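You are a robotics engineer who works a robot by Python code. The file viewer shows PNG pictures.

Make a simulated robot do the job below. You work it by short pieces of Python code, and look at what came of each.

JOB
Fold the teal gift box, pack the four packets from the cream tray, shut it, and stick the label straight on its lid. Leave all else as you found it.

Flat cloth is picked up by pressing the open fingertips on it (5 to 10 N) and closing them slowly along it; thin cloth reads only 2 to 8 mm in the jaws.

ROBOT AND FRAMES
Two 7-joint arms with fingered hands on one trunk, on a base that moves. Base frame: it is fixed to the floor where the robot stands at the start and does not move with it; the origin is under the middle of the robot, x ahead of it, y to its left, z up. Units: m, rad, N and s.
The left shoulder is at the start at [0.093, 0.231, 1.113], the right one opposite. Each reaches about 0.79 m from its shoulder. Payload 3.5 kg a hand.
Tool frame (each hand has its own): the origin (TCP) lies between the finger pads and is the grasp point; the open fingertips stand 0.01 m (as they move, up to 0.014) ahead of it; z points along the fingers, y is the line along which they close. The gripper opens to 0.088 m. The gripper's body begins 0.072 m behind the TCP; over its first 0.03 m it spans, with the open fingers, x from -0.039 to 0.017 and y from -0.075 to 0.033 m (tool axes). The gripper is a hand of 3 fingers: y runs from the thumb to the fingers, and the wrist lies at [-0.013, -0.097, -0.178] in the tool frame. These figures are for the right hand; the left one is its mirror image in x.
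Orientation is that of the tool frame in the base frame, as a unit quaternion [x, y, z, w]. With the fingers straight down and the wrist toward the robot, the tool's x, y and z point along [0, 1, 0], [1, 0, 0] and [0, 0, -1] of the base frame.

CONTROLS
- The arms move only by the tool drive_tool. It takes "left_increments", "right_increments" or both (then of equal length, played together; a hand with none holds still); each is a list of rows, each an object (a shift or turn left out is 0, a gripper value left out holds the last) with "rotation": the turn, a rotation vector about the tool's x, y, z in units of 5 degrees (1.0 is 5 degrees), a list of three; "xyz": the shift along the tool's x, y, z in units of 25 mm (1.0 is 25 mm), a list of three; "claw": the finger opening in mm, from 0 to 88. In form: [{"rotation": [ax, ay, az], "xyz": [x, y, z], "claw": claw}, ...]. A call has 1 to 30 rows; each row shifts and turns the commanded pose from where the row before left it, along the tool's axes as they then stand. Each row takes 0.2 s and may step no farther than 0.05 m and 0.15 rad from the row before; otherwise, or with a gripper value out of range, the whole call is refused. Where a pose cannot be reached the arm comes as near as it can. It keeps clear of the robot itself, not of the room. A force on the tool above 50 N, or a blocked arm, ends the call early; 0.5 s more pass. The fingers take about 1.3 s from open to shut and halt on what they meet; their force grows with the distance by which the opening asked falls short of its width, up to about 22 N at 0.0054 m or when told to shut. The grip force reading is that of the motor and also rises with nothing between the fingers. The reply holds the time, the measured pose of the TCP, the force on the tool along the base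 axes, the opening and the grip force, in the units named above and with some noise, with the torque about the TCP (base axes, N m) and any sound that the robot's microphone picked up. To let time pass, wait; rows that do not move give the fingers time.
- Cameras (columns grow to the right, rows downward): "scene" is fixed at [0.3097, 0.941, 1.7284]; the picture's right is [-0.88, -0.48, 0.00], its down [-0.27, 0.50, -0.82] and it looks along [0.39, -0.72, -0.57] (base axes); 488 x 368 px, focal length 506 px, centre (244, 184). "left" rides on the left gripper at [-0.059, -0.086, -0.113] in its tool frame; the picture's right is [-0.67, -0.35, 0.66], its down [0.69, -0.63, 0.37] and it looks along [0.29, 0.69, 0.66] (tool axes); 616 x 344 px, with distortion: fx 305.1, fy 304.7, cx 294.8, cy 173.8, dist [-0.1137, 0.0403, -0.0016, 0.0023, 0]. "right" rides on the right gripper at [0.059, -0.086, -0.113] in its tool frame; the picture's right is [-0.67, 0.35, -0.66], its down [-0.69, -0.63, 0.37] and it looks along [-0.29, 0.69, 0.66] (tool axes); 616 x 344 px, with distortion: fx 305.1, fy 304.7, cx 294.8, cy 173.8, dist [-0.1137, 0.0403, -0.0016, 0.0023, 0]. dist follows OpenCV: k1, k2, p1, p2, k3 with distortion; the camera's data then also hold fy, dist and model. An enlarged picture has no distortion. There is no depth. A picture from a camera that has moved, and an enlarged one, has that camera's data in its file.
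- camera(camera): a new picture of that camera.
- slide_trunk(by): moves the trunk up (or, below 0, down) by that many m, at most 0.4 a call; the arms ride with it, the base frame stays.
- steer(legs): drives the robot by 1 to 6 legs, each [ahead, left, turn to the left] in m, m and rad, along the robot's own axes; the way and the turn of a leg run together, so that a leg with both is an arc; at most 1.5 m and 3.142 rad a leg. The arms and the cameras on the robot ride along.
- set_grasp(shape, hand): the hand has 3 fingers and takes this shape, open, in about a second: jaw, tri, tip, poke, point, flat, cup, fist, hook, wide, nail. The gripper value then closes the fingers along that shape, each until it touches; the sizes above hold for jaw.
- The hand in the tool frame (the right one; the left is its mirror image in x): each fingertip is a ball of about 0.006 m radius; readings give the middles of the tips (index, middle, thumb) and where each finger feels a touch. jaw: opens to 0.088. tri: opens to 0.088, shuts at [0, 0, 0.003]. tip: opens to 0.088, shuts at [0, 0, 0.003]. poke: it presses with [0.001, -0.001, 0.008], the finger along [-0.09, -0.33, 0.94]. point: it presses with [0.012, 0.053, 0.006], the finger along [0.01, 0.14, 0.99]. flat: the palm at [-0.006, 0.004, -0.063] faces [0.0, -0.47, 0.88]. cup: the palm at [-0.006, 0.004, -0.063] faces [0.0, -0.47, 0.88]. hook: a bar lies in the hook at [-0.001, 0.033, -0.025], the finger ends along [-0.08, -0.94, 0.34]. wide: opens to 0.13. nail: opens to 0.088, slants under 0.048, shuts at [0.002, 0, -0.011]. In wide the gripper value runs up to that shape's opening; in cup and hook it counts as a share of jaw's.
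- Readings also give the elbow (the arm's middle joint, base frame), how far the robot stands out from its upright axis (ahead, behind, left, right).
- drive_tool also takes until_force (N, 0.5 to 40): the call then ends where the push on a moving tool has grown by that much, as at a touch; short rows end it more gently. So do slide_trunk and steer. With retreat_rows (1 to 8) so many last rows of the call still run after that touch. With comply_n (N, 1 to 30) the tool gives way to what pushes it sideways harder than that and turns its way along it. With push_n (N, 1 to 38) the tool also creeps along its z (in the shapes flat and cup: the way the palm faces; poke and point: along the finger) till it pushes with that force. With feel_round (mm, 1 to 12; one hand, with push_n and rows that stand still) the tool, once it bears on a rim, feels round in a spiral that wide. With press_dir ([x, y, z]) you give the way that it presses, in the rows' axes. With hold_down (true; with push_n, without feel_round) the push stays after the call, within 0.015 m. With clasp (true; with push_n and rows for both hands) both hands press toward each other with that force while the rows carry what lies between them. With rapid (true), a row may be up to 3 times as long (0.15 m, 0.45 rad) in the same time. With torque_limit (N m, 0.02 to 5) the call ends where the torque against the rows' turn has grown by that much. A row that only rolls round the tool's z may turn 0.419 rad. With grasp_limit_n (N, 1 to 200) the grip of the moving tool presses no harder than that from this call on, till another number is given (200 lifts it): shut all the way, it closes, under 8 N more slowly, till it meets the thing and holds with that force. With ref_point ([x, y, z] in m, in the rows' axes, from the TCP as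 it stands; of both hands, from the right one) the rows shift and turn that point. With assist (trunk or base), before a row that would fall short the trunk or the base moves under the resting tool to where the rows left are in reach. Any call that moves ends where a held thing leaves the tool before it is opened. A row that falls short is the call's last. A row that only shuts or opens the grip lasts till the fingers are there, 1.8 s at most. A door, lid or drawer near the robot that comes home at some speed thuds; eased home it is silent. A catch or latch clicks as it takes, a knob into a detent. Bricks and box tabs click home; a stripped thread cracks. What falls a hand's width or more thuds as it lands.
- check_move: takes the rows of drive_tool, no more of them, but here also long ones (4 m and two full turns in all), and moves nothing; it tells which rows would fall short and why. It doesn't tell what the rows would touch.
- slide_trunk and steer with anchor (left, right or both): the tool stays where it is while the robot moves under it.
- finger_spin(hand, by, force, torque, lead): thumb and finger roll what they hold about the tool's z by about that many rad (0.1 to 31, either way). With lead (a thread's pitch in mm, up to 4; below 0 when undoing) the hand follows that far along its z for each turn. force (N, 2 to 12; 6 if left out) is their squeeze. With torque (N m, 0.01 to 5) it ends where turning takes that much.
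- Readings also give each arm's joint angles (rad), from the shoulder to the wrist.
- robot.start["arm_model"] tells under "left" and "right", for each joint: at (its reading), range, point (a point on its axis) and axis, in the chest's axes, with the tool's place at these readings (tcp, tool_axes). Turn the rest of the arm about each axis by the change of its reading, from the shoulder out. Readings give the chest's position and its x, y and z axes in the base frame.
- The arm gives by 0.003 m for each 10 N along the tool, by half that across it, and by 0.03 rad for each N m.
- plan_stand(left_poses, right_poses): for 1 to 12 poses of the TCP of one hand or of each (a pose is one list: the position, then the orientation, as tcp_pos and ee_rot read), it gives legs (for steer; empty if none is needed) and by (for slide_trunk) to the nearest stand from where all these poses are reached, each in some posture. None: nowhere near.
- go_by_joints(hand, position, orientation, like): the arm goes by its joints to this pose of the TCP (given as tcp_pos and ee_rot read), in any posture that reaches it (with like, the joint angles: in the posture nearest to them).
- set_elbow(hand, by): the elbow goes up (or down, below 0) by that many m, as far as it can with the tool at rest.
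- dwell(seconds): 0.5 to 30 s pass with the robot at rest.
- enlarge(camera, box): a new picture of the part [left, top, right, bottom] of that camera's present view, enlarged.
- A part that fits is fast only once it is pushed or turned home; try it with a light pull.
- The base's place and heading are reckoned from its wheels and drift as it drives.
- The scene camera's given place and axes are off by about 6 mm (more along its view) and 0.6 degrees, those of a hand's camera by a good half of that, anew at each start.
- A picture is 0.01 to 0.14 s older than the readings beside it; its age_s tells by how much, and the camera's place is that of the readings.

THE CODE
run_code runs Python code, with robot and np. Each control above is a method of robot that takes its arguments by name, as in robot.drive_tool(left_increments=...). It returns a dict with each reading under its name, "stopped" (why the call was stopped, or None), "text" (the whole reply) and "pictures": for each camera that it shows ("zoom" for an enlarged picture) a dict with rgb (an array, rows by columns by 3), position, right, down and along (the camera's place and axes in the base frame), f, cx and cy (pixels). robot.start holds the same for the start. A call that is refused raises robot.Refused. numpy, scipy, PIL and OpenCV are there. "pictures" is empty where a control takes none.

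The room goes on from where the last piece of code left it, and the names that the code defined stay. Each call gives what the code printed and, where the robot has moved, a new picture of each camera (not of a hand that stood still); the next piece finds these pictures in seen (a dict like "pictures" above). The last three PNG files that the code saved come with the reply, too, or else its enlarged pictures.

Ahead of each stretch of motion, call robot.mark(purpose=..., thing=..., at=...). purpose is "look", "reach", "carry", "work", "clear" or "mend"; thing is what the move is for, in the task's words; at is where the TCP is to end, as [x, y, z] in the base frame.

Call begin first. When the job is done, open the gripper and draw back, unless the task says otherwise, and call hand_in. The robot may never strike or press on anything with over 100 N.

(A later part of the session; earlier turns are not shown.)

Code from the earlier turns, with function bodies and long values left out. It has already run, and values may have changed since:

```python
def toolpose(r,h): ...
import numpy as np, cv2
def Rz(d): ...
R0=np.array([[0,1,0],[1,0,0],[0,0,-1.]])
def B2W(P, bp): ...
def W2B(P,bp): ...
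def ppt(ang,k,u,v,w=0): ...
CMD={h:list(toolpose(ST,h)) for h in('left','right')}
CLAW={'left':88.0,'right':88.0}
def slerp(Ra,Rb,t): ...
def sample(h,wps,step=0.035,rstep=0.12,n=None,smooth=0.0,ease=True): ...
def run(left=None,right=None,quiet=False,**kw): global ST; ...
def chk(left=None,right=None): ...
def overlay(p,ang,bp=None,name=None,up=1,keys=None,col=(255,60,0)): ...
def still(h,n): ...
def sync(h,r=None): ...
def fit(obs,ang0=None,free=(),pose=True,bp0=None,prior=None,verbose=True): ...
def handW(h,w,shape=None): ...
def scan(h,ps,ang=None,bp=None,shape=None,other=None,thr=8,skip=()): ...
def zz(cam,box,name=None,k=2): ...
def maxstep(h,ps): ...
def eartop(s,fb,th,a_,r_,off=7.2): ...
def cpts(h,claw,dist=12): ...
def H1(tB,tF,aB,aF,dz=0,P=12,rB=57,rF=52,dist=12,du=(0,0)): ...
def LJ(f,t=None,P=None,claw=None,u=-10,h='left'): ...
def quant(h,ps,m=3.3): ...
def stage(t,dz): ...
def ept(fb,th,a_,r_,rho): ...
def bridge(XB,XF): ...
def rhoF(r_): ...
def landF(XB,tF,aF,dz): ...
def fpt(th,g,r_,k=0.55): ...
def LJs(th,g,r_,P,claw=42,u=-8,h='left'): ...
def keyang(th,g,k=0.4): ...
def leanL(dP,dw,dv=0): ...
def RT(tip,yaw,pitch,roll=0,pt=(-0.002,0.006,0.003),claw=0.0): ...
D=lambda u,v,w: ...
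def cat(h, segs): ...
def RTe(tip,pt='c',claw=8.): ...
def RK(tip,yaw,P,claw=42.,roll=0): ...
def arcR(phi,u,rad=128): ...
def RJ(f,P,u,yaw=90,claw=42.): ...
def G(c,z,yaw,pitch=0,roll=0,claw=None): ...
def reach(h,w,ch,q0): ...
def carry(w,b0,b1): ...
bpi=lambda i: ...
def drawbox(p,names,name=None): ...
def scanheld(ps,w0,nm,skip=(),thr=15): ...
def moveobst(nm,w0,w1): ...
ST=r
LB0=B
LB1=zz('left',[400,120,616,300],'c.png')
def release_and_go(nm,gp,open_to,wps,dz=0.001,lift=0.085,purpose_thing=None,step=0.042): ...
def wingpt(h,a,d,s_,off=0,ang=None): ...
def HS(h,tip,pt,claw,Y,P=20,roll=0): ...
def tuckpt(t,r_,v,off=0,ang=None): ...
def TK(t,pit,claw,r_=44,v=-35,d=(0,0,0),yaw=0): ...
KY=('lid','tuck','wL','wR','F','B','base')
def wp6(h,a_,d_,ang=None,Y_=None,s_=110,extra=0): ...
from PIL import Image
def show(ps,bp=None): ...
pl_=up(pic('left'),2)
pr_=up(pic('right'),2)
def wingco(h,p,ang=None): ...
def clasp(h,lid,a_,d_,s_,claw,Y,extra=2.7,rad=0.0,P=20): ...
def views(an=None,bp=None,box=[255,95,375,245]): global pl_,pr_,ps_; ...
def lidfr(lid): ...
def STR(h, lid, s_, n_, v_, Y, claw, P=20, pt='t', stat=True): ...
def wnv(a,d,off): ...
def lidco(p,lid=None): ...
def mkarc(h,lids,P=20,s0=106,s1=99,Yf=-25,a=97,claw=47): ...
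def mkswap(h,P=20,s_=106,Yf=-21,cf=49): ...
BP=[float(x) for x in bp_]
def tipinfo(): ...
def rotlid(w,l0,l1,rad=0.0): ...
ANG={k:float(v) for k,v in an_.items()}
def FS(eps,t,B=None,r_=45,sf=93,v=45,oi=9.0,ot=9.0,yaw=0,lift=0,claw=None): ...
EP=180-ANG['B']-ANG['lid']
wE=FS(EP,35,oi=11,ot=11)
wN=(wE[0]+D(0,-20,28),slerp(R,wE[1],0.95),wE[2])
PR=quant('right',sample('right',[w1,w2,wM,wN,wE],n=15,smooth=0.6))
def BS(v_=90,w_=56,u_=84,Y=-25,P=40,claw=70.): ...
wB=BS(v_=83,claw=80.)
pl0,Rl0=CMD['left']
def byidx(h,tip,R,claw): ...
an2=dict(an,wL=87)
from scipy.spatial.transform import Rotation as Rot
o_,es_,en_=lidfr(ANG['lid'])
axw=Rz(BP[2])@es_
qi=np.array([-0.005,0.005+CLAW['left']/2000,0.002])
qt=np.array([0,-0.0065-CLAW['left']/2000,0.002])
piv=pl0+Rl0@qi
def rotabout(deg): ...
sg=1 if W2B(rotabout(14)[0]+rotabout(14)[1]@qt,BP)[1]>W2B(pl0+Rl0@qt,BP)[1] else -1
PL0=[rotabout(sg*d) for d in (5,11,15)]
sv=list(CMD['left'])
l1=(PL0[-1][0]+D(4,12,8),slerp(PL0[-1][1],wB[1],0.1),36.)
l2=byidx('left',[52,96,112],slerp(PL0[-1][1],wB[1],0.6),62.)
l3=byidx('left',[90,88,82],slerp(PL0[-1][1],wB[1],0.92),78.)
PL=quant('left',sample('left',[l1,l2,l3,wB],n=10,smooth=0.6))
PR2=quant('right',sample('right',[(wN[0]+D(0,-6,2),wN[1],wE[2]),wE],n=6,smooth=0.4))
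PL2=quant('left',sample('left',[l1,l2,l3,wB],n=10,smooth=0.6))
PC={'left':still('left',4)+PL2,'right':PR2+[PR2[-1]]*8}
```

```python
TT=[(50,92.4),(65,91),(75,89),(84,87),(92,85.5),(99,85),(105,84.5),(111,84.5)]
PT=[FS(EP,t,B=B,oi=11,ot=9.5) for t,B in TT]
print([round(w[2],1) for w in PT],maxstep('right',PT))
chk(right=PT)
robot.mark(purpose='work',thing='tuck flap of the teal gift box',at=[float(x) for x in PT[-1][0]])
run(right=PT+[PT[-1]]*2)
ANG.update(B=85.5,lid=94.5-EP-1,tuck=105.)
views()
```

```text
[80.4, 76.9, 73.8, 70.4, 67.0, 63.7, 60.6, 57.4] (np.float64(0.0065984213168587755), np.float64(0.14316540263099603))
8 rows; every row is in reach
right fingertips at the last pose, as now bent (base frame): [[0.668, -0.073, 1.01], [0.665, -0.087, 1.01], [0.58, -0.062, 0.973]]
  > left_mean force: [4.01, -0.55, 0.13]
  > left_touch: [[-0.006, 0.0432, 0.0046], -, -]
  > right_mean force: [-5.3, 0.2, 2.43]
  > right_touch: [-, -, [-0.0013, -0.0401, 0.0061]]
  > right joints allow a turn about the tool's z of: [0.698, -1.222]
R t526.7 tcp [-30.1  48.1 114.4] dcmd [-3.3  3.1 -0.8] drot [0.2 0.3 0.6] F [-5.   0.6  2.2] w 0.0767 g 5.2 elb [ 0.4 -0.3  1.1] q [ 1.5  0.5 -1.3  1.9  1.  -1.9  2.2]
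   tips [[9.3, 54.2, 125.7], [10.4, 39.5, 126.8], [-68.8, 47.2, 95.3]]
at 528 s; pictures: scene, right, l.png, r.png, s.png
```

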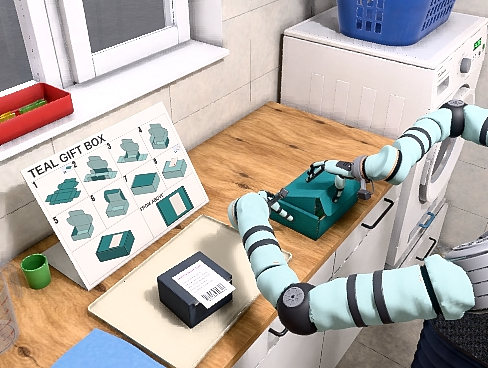

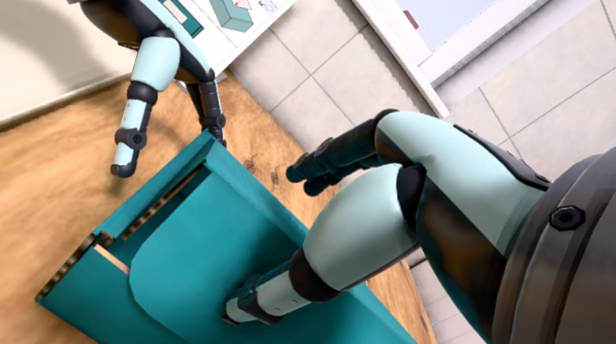

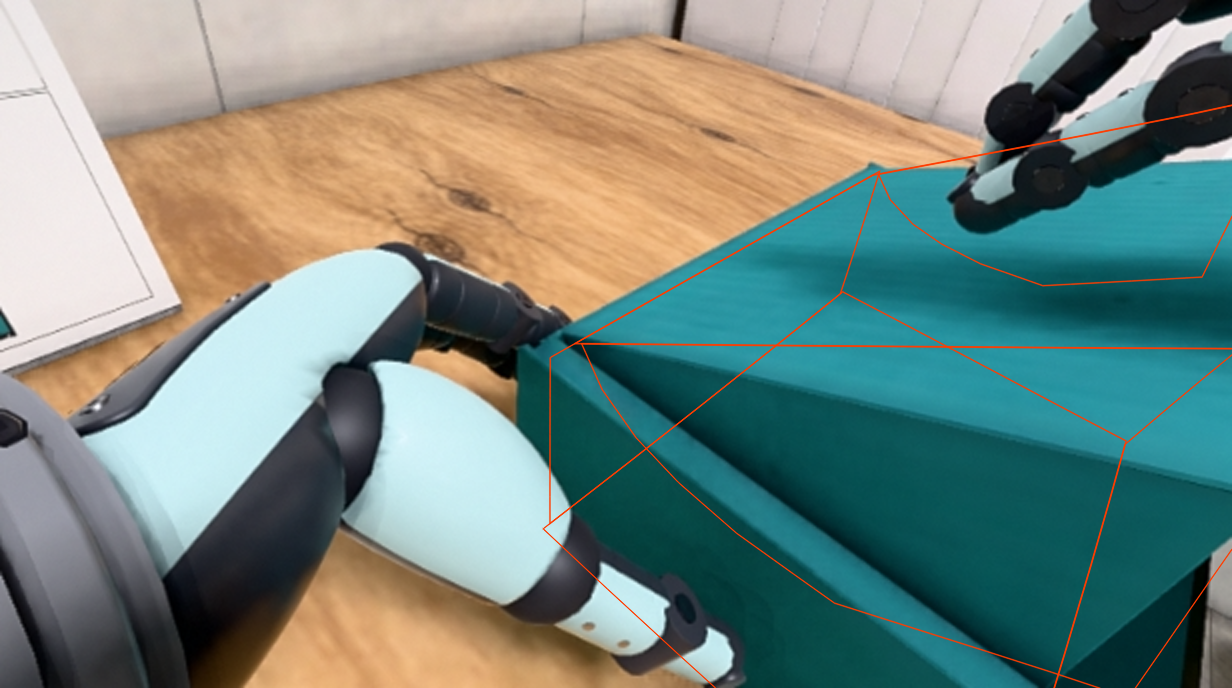

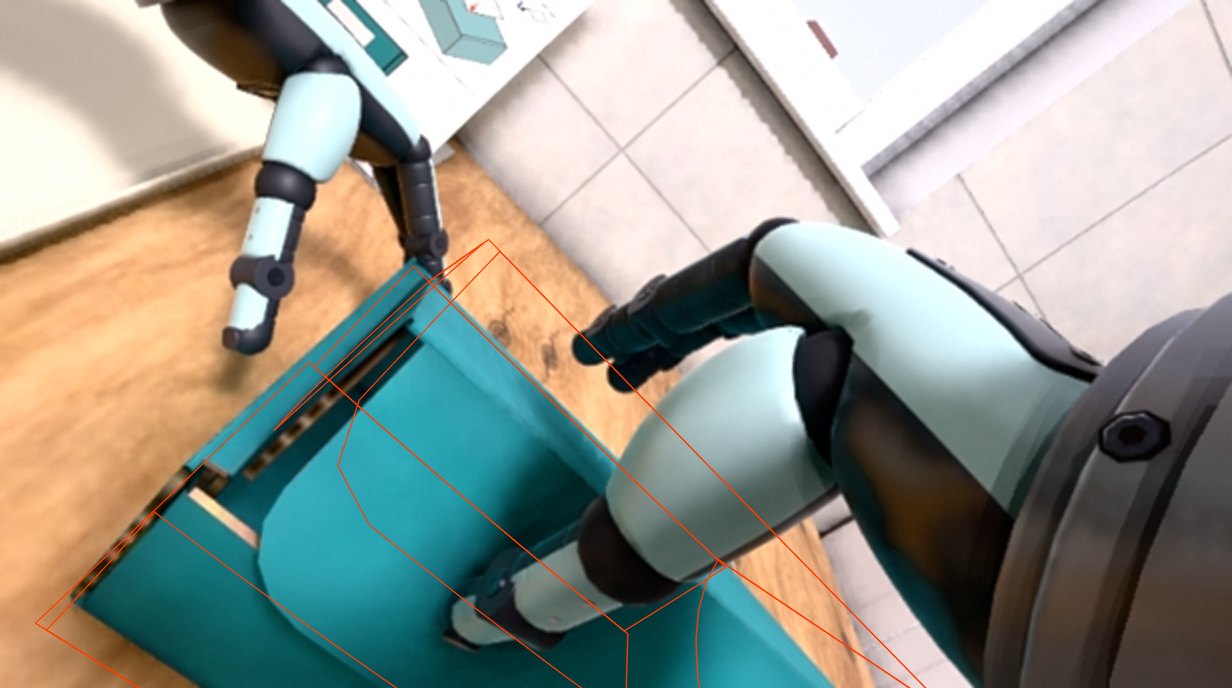

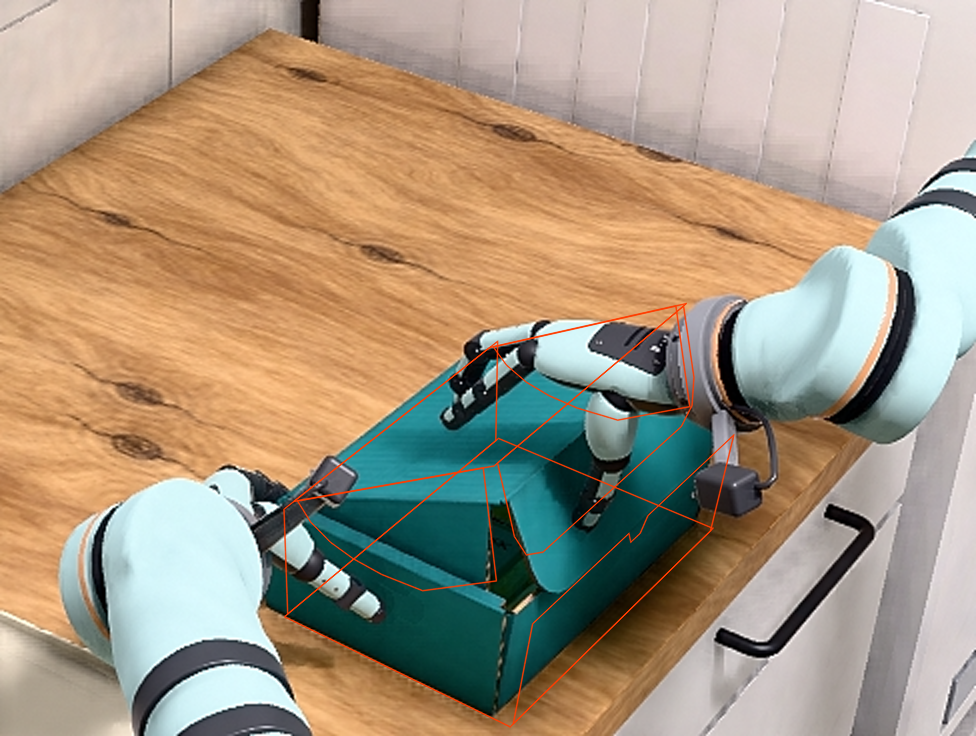

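```python
ps_=zz('scene',[265,150,365,240],'s.png')
Image.fromarray(pr_['rgb']).save('r.png');Image.fromarray(pl_['rgb']).save('l.png')
tipinfo()
```

```text
left lid s,n,v: [[-17.9, -7.4, 82.5], [-26.4, -15.5, 91.5], [50.3, -54.6, 125.8]] thumb on wing [50.3 56.  25.8]
   raw [[-5.5, 46.8, 3.2], [9.2, 45.6, 3.3], [-0.5, -46.6, 2.0]] touch [[-0.006, 0.0432, 0.0046], None, None]
right lid s,n,v: [[87.9, 11.5, 54.2], [87.6, 13.1, 39.5], [137.1, -56.3, 47.2]] thumb on wing [ 137.1   48.6 -147.2]
   raw [[5.7, 40.8, 4.9], [-9.0, 42.1, 4.2], [-0.5, -43.0, 2.6]] touch [None, None, [-0.0013, -0.0401, 0.0061]]
at 530 s; pictures: s.png, r.png, l.png
```

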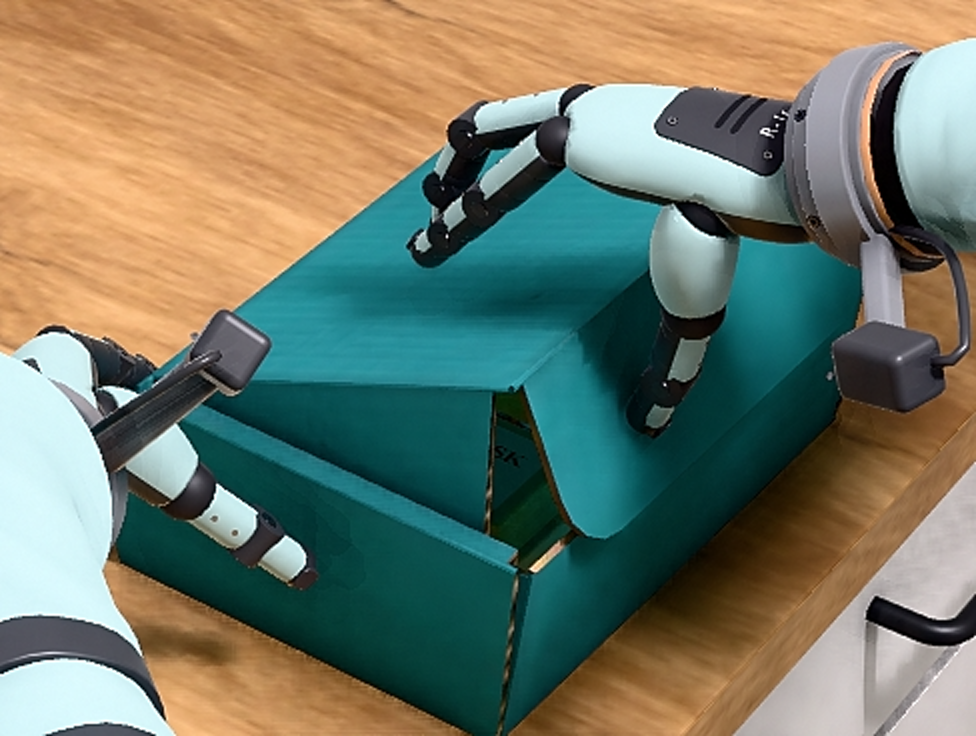

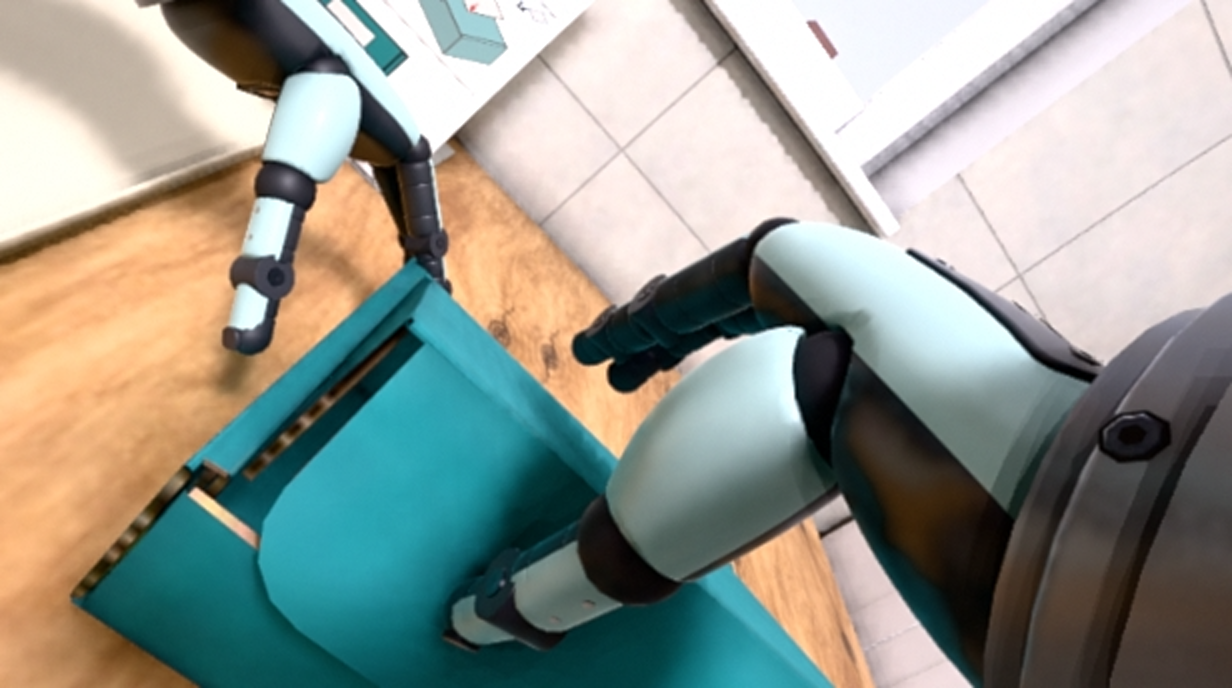

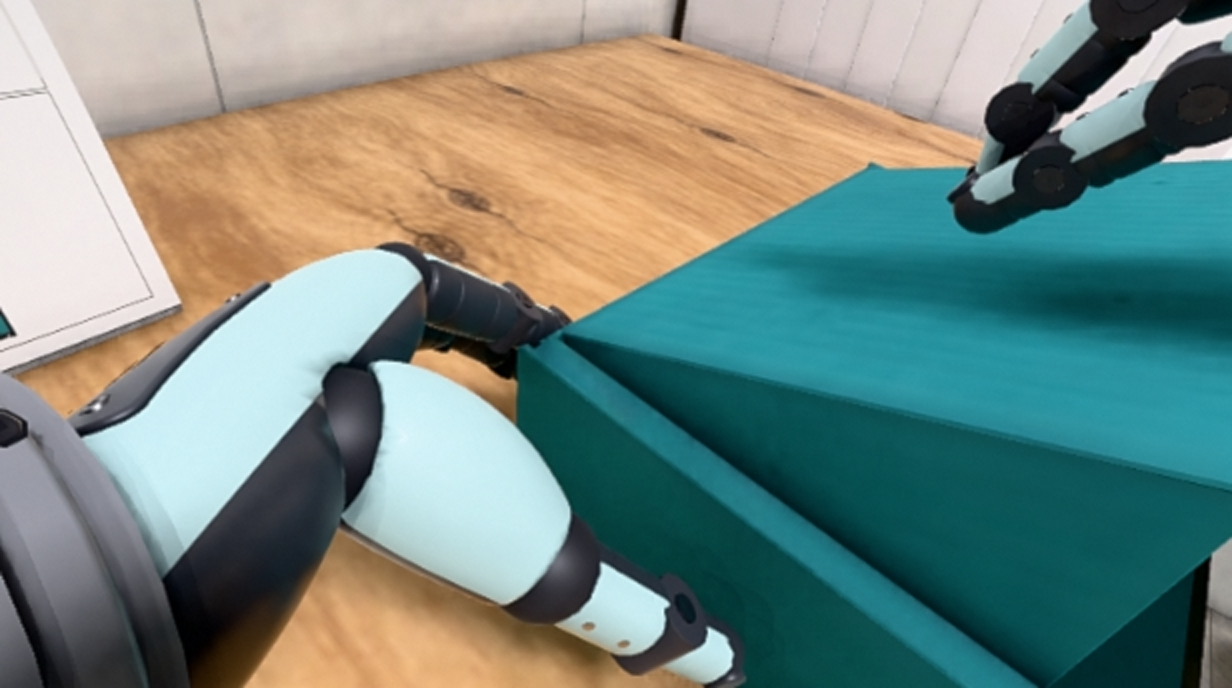

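```python
obs=[(ps_,'base',(71.6,109,0),117,562),(ps_,'F',(-140,106,0),530,574),(ps_,'base',(-71.6,-109,0),835,420),
(ps_,'lid',(280,97.2,0),515,388),(ps_,'tuck',(336,86,0),587,537),(ps_,'tuck',(342,72,0),612,535),
(pl_,'lid',(140.2,97.2,0),566,333),(pl_,'lid',(140.2,-97.2,0),880,168),
(pr_,'lid',(280,97.2,0),415,321),(pr_,'F',(-140,106,0),181,492),(pr_,'base',(-71.6,109,0),74,600),(pr_,'lid',(140.2,97.2,0),428,280),
(pr_,'tuck',(342,72,0),268,600),(pr_,'tuck',(336,86,0),257,557),(pr_,'tuck',(322,92.5,0),275,502)]
bp_,an_=fit(obs,dict(ANG,B=91,lid=66,tuck=80),('lid','tuck','B','F'))
BP=[float(x) for x in bp_]; ANG={k:float(v) for k,v in an_.items()}
print(BP,'eps',180-ANG['B']-ANG['lid'])
def tuckco(p,ang=None):
    ang=ang or ANG;o=ppt(ang,'tuck',280,0,0);er=ppt(ang,'tuck',281,0,0)-o;eo=ppt(ang,'tuck',280,0,-1)-o;q=np.array(p)-o;return np.array([q@er,q@eo])
p,R=toolpose(ST,'right');T=W2B(p+R@np.array(ST['right_fingertips'][2]),BP)
print('thumb',T,tuckco(T),'touch',tuckco(W2B(p+R@np.array(ST['right_touch'][2]),BP)))
print('tip',ppt(ANG,'tuck',342,0,0),'F top',ppt(ANG,'F',-140,50,0),'hinge',ppt(ANG,'lid',140.2,0,0),'tuck hinge',ppt(ANG,'tuck',280,0,0))
overlay(pl_,ANG,BP,'l.png',keys=KY); overlay(pr_,ANG,BP,'r.png',keys=KY); overlay(ps_,ANG,BP,'s.png',keys=KY)
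```

```text
pose [  0.7  -0.1 -11.1   0.9] d [10.1 -2.4 -0.5] ang {'F': 84.8, 'B': 93.3, 'eBL': 90.0, 'eFL': 90.0, 'oL': 90.0, 'sL': 72.0, 'iL': 108.0, 'lid': 63.4, 'eBR': 90.0, 'eFR': 90.0, 'oR': 90.0, 'sR': 76.0, 'iR': 104.0, 'tuck': 89.5, 'wL': 87.0, 'wR': 87.0} res [ 1.8  0.1  1.4  1.1  1.   0.1  0.9  1.7  0.1  1.4  1.4  0.6  1.7  1.2 -3.3  2.7 -1.5 -0.4  0.6 -2.  -0.2 -3.3  1.6  0.6  4.5  2.4 -0.1 -1.   0.5 -3.5]
[0.6516841456098929, -0.12153714256626202, -11.10379454340384, 0.8806445960604489] eps 23.260857346012784
thumb [-79.5  47.   95.3] [33.6  5.7] touch [33.9  1.1]
tip [-85.8   0.   67. ] F top [-77.8  50.   68.1] hinge [67.6  0.  68.5] tuck hinge [-60.8   0.  123.7]
at 530 s; pictures: l.png, r.png, s.png
```

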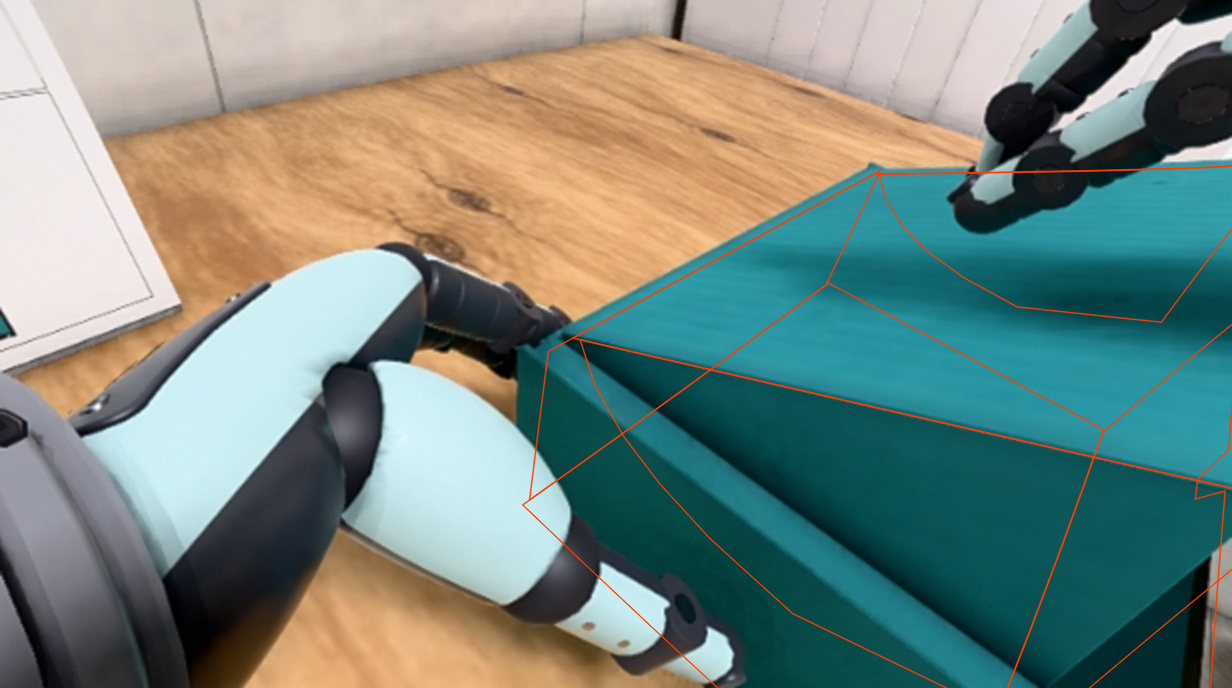

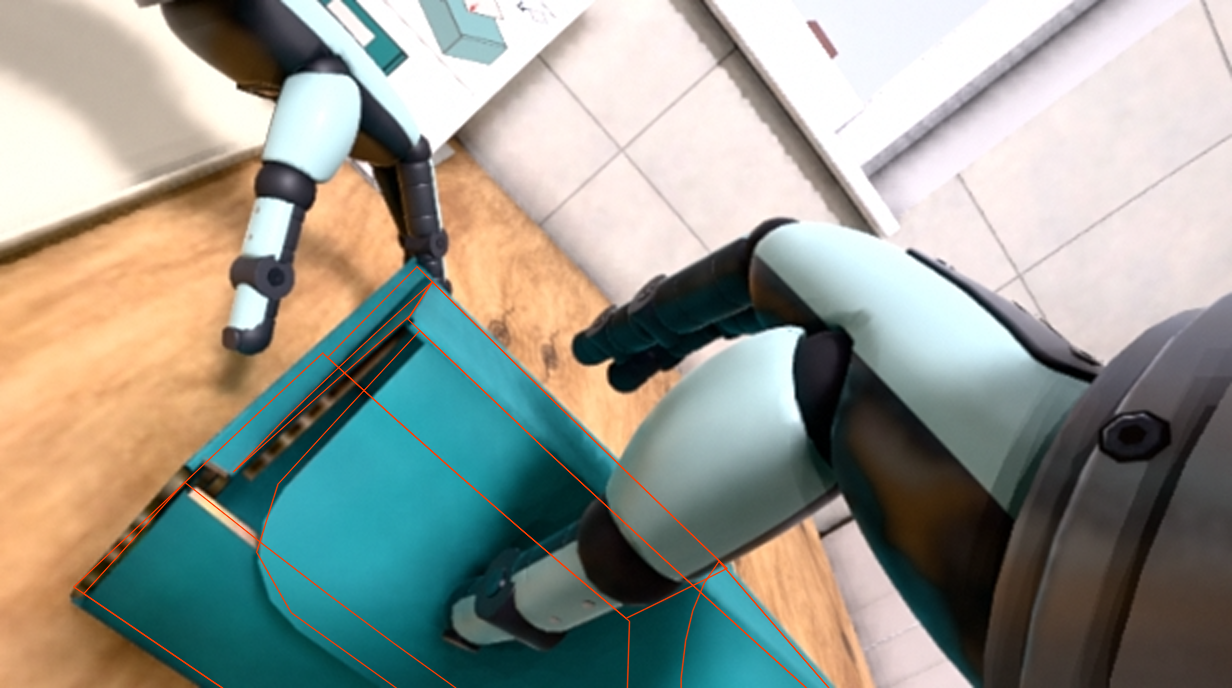

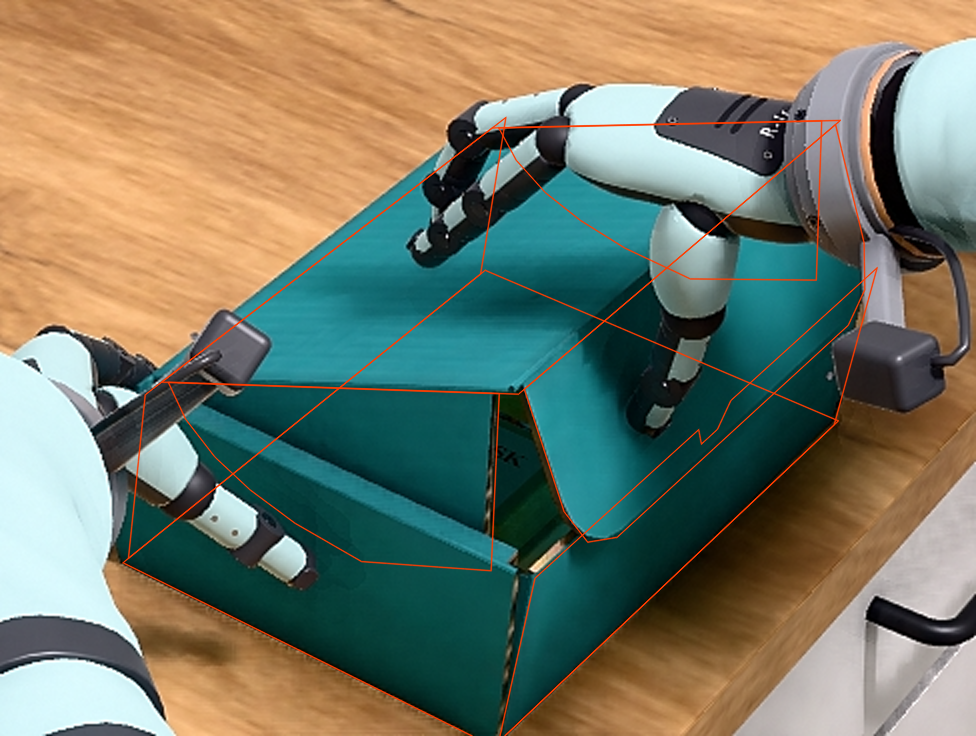

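```python
p,R=CMD['right'];c=CLAW['right']
PT=[(p+D(du,0,dw),R,c) for du,dw in ((1,4),(3,9),(6,12),(10,13),(13.5,12.5),(15,12))]
robot.mark(purpose='work',thing='tuck flap of the teal gift box',at=[float(x) for x in PT[-1][0]])
run(right=PT+[PT[-1]]*2)
ANG.update(lid=180-ANG['B']-29,tuck=105.)
views(box=[265,150,365,240])
```

```text
> left_mean force: [5.63, -0.77, 0.21]
  > left_touch: [[-0.0065, 0.0414, 0.0045], -, -]
  > right_mean force: [-5.24, 0.37, 1.68]
  > right_touch: [-, -, [-0.0012, -0.039, 0.0056]]
  > right joints allow a turn about the tool's z of: [0.698, -1.222]
R t532.6 tcp [-25.3  48.2 125.6] dcmd [-2.7  3.  -1.6] drot [0.2 0.3 0.6] F [-4.9 -1.3  1.2] w 0.0767 g 5.1 elb [ 0.4 -0.3  1.1] q [ 1.5  0.5 -1.3  1.9  1.  -1.8  2.1]
   tips [[14.1, 54.6, 136.9], [15.3, 39.9, 138.0], [-63.9, 46.9, 106.5]]
at 535 s; pictures: scene, right, l.png, r.png, s.png
```

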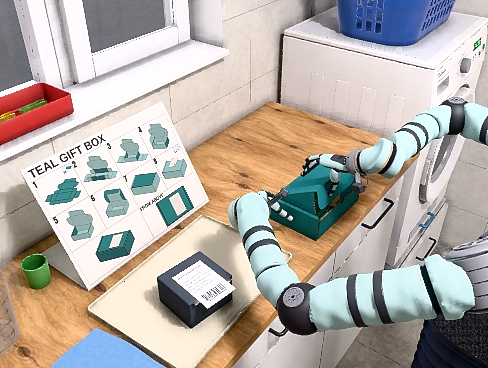

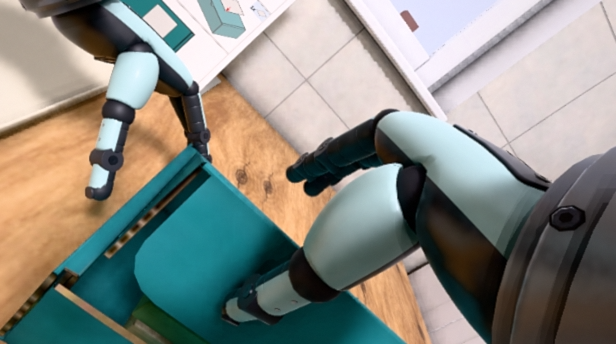

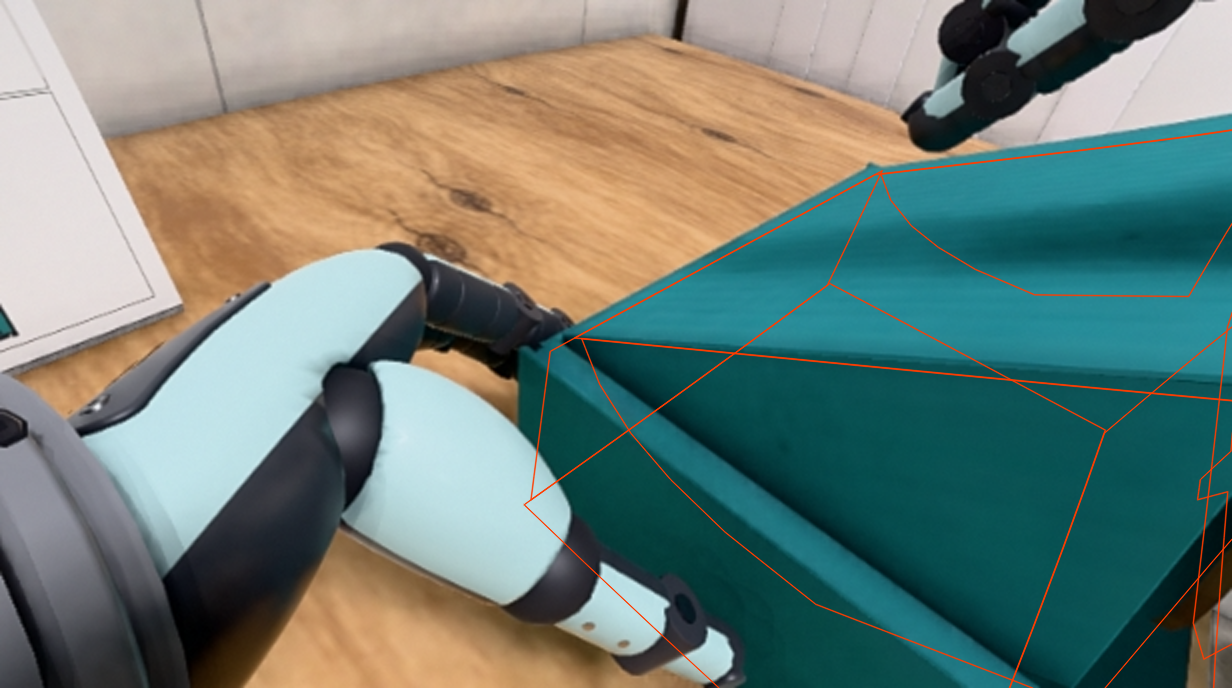

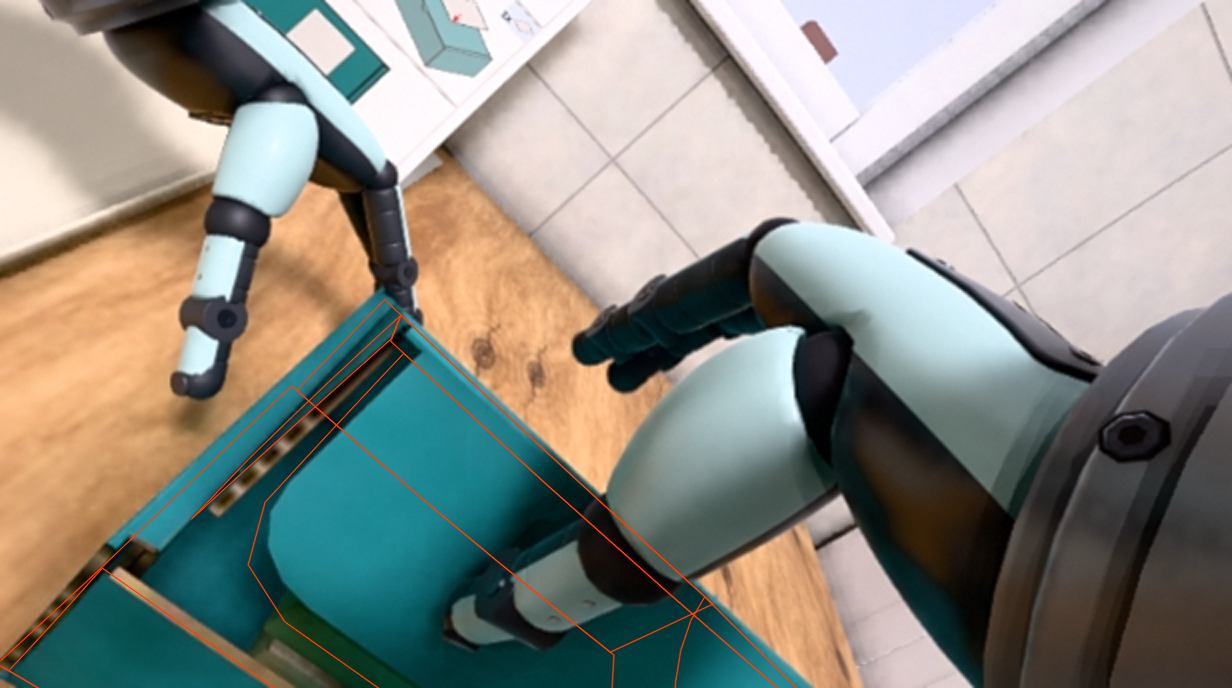

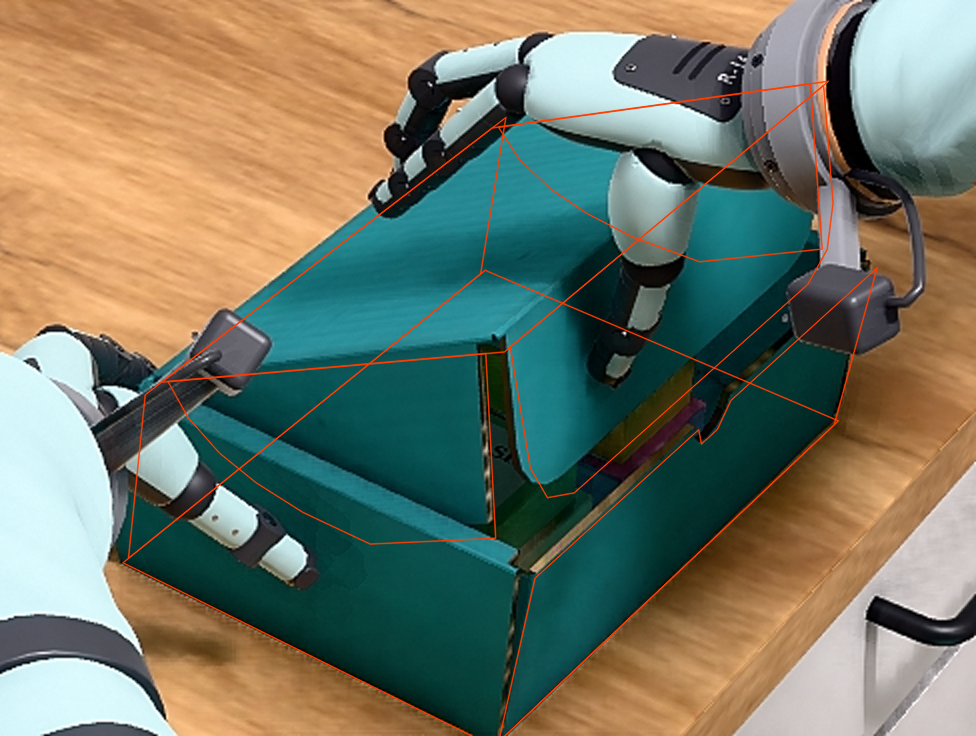

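```python
obs=[(ps_,'lid',(280,97.2,0),496,338),(ps_,'tuck',(336,86,0),535,483),(ps_,'tuck',(342,72,0),560,478),
(pr_,'lid',(280,97.2,0),402,334),(pr_,'tuck',(342,72,0),289,590),(pr_,'tuck',(336,86,0),266,545),(pr_,'tuck',(322,92.5,0),279,488)]
bp_,an_=fit(obs,ANG,('lid','tuck'),pose=False)
ANG={k:float(v) for k,v in an_.items()};EP=180-ANG['B']-ANG['lid']
p,R=toolpose(ST,'right');T=W2B(p+R@np.array(ST['right_fingertips'][2]),BP)
hg=ppt(ANG,'lid',140.2,0,0)
print('eps',EP,'thumb',T,tuckco(T),'tip',ppt(ANG,'tuck',342,0,0),'radius',np.linalg.norm(ppt(ANG,'tuck',342,0,0)-hg))
for e in (26,22,19,17,16):
    a=dict(ANG,lid=180-ANG['B']-e)
    w=rotlid((p,R,0),ANG['lid'],a['lid'])
    print(e,ppt(a,'tuck',342,0,0),[W2B(w[0]+w[1]@np.array(t),BP) for t in ST['right_fingertips']],lidco(W2B(w[0]+w[1]@np.array(ST['right_fingertips'][0]),BP),a['lid']))
```

```text
pose [  0.7  -0.1 -11.1   0.9] d  ang {'F': 84.8, 'B': 93.3, 'eBL': 90.0, 'eFL': 90.0, 'oL': 90.0, 'sL': 72.0, 'iL': 108.0, 'lid': 56.3, 'eBR': 90.0, 'eFR': 90.0, 'oR': 90.0, 'sR': 76.0, 'iR': 104.0, 'tuck': 109.5, 'wL': 87.0, 'wR': 87.0} res [ 1.1  1.  -0.2  0.7  0.1  0.7  0.3 -1.2  2.5  1.8 -0.1 -0.3  0.4 -0.9]
eps 30.389707508528716 thumb [-63.9  46.9 106.5] [34.2  4.6] tip [-64.6   0.   78.3] radius 132.62181925458327
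26 [-65.    0.   68.2] [array([  9. ,  54.6, 132.6]), array([ 10.1,  39.9, 133.8]), array([-66.5,  46.9,  96.3])] [80.8 31.9 54.6]
22 [-64.6   0.   58.9] [array([  4.6,  54.6, 128.3]), array([  5.7,  39.9, 129.6]), array([-68.1,  46.9,  86.9])] [80.8 31.9 54.6]
19 [-64.   0.  52.] [array([  1.6,  54.6, 125. ]), array([  2.6,  39.9, 126.3]), array([-68.8,  46.9,  79.7])] [80.8 31.9 54.6]
17 [-63.3   0.   47.4] [array([ -0.3,  54.6, 122.6]), array([  0.6,  39.9, 124. ]), array([-69.2,  46.9,  75. ])] [80.8 31.9 54.6]
16 [-62.9   0.   45.1] [array([ -1.3,  54.6, 121.4]), array([ -0.4,  39.9, 122.8]), array([-69.3,  46.9,  72.6])] [80.8 31.9 54.6]
at 535 s; pictures: none, as the robot has not moved
```

```python
tt=np.array(ST['right_fingertips'][2]);ti=np.array(ST['right_fingertips'][0])
pc,Rc=CMD['right'];dof=pc-p   # commanded minus measured under load
def pitchR(R,deg): return Rot.from_rotvec(Rz(BP[2])@np.array([0,-1.,0])*np.radians(deg)).as_matrix()@R
PT=[]
for e,dth in ((29,-0.3),(26.5,-1),(23.5,-2),(21,-3),(19.3,-3.5)):
    w=rotlid((p,R,0),ANG['lid'],180-ANG['B']-e);Tw=w[0]+w[1]@tt
    Rn=pitchR(R,dth);pn=Tw-Rn@tt
    PT.append((pn+dof,pitchR(Rc,dth),CLAW['right']))
    print(e,W2B(Tw,BP),lidco(W2B(pn+Rn@ti,BP),180-ANG['B']-e))
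sI=lidco(W2B(pn+Rn@ti,BP),180-ANG['B']-19.3)[0]
qi=np.array([0.005,0.049,0.002]);qt=np.array([0,-0.0505,0.001])
for e,th,n_,ds in ((18.5,14,10.5,0),(15,10.5,10,1),(11,7,9.5,2),(7,3.5,9,3),(3.5,0.5,8.5,4),(1,-1.5,8,4),(0,-2.5,8,4)):
    o_,es_,en_=lidfr(180-ANG['B']-e);I=o_+(sI+ds)*es_+n_*en_+[0,50,0]
    Rn=pitchR(Rz(BP[2])@R0,th);pn=B2W(I,BP)-Rn@qi
    PT.append((pn,Rn,88.));print(e,I,W2B(pn+Rn@qt,BP),np.degrees(np.arcsin(Rn[2,1])).round(1))
print(maxstep('right',PT));chk(right=PT)
```

```text
29 [-64.8  46.9 103.3] [78.9 30.3 54.6]
26.5 [-66.2  46.9  97.5] [75.4 27.2 54.6]
23.5 [-67.5  46.9  90.4] [71.3 23.1 54.6]
21 [-68.4  46.9  84.5] [67.9 19.2 54.6]
19.3 [-68.8  46.9  80.5] [66.  16.7 54.6]
18.5 [ 8.4 50.  99.4] [-88.4  45.   76.3] 14.0
15 [ 5.6 50.  95.5] [-92.5  45.   78.3] 10.5
11 [ 2.7 50.  90.8] [-96.1  45.   79.6] 7.0
7 [ 0.3 50.  85.8] [-99.1  45.   80.7] 3.5
3.5 [-1.7 50.  81.2] [-101.2   45.    81.4] 0.5
1 [-2.2 50.  77.7] [-101.6   45.    81.3] -1.5
0 [-2.3 50.  76.5] [-101.7   45.    81.8] -2.5
(np.float64(0.016158072586516026), np.float64(0.0999201629830375))
12 rows; every row is in reach
right fingertips at the last pose, as now bent (base frame): [[0.65, -0.07, 0.953], [0.649, -0.084, 0.954], [0.567, -0.06, 0.959]]
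at 537 s; pictures: scene
```

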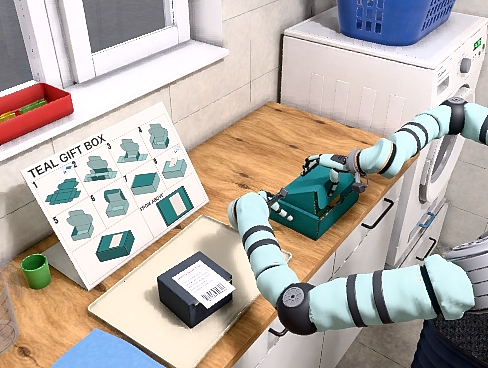

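```python
PT=[]
for e,dth in ((29,-0.5),(26.5,-2),(23.5,-4),(21,-5.7),(19.3,-6.7)):
    w=rotlid((p,R,0),ANG['lid'],180-ANG['B']-e);Tw=w[0]+w[1]@tt
    Rn=pitchR(R,dth);pn=Tw-Rn@tt
    PT.append((pn+dof,pitchR(Rc,dth),CLAW['right']))
print(lidco(W2B(pn+Rn@ti,BP),180-ANG['B']-19.3))
for e,th,n_,s_ in ((18.7,12.5,11.5,68),(16,10,10.5,74),(12,7,9.5,77),(8,4,9,78),(4,1,8.5,79),(1.3,-1.5,8,79),(0,-2.5,8,79)):
    o_,es_,en_=lidfr(180-ANG['B']-e);I=o_+s_*es_+n_*en_+[0,50,0]
    Rn=pitchR(Rz(BP[2])@R0,th);pn=B2W(I,BP)-Rn@qi
    PT.append((pn,Rn,88.));print(e,I,W2B(pn+Rn@qt,BP))
print(maxstep('right',PT))
robot.mark(purpose='work',thing='lid of the teal gift box',at=[float(x) for x in PT[-1][0]])
run(right=PT+[PT[-1]]*2)
ANG.update(lid=180-ANG['B'],tuck=90.)
views(box=[265,150,365,240])
```

```text
[63.2 12.9 54.6]
18.7 [  6.9  50.  101.2] [-90.4  45.   80.6]
16 [-0.6 50.  99. ] [-98.8  45.   82.7]
12 [-5.7 50.  93.8] [-104.6   45.    82.7]
8 [-8.4 50.  88.3] [-107.7   45.    82.3]
4 [-10.6  50.   82.5] [-110.1   45.    81.7]
1.3 [-11.2  50.   78.3] [-110.6   45.    81.9]
0 [-11.4  50.   76.5] [-110.7   45.    81.8]
(np.float64(0.01633231520790246), np.float64(0.07042296032926924))
  > left_mean force: [0.26, 0.17, 0.02]
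  > right_mean force: [1.54, -0.31, 4.14]
  > right_touch: [-, [-0.0081, 0.0524, 0.0089], -]
  > right joints allow a turn about the tool's z of: [1.222, -2.618]
R t540.9 tcp [-61.4  48.   79.8] dcmd [-1.2  3.  -0.9] drot [ 0.  -0.4  0.2] F [ 1.4 -0.1  3.6] w 0.0808 g 0.0 elb [ 0.4 -0.3  1.1] q [ 1.5  0.5 -1.2  1.7  1.4 -1.8  2. ]
   tips [[-13.2, 52.9, 75.7], [-12.9, 40.0, 73.3], [-112.6, 47.8, 81.0]]
at 541 s; pictures: scene, right, l.png, r.png, s.png
```

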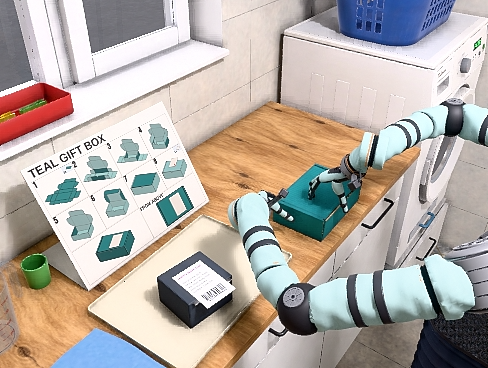

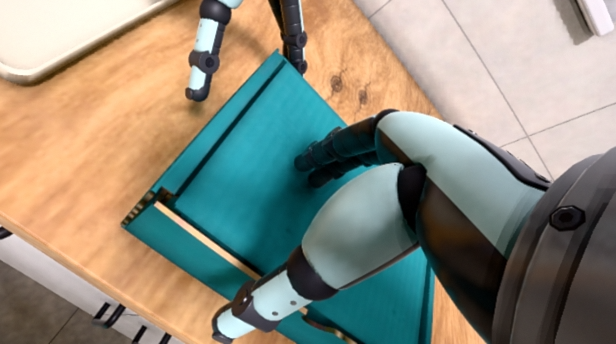

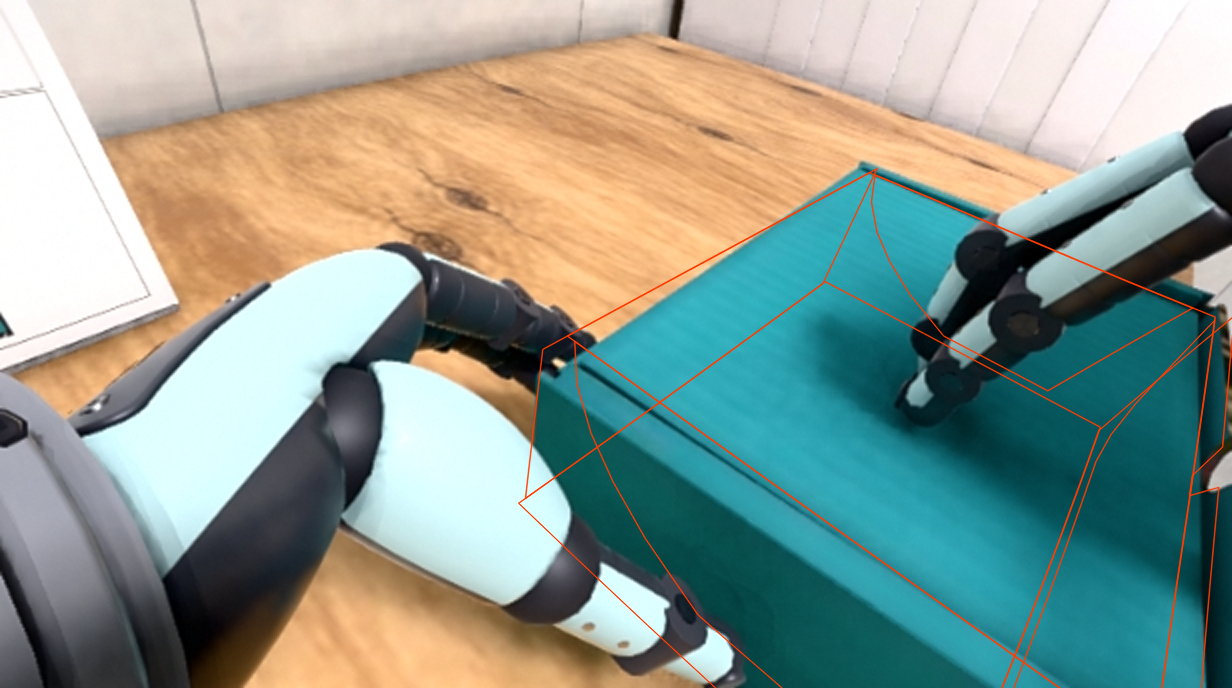

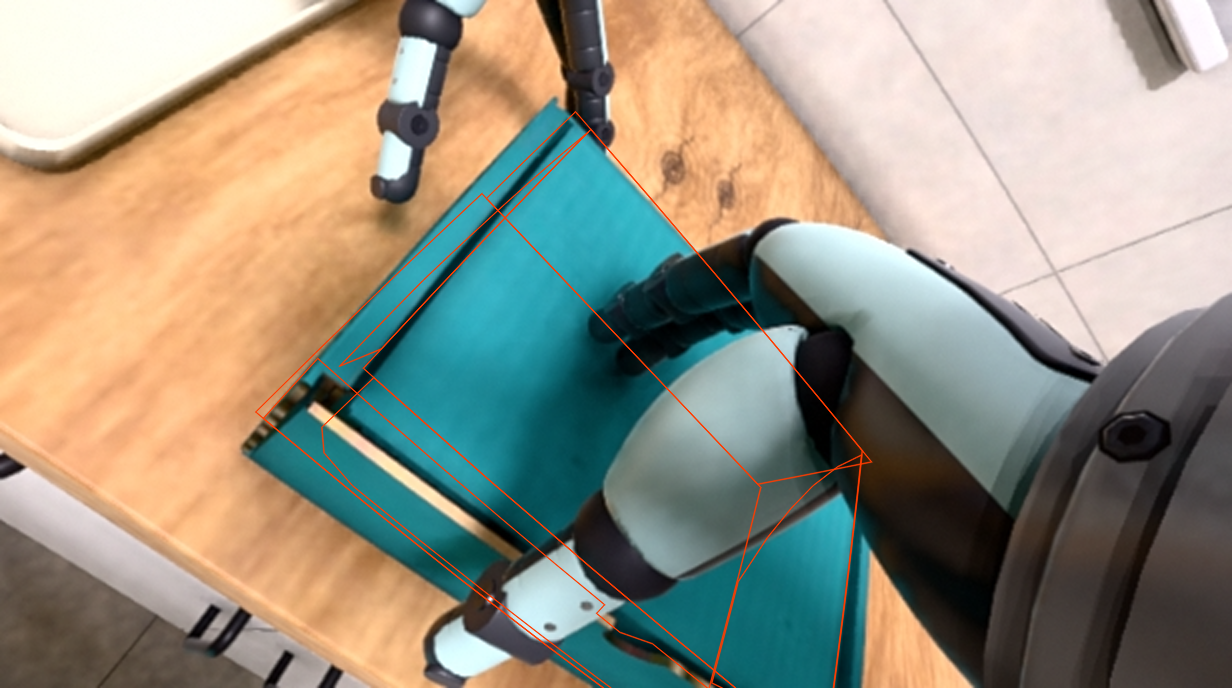

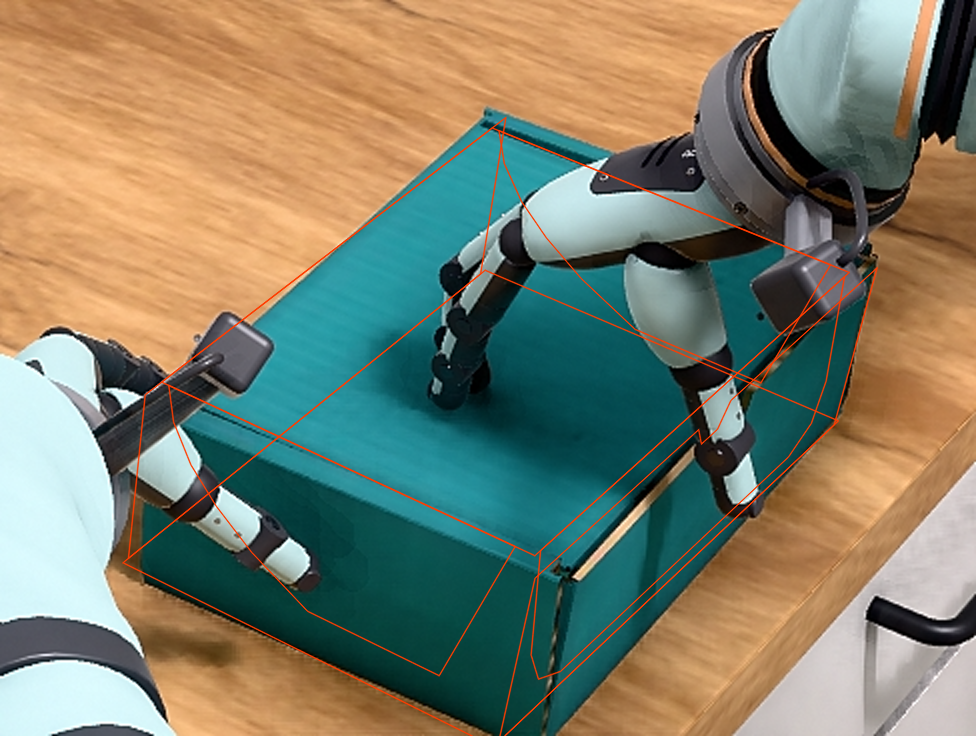

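```python
pd_=zz('scene',[150,240,250,335],'s.png')
print(type(LB0),LB0.keys() if isinstance(LB0,dict) else len(LB0))
Image.fromarray(LB0['rgb']).save('l.png');Image.fromarray(LB1['rgb']).save('r.png')
```

```text
<class 'dict'> dict_keys(['position', 'right', 'down', 'along', 'f', 'cx', 'cy', 'fy', 'dist', 'model', 'age_s', 'rgb'])
at 541 s; pictures: s.png, l.png, r.png
```

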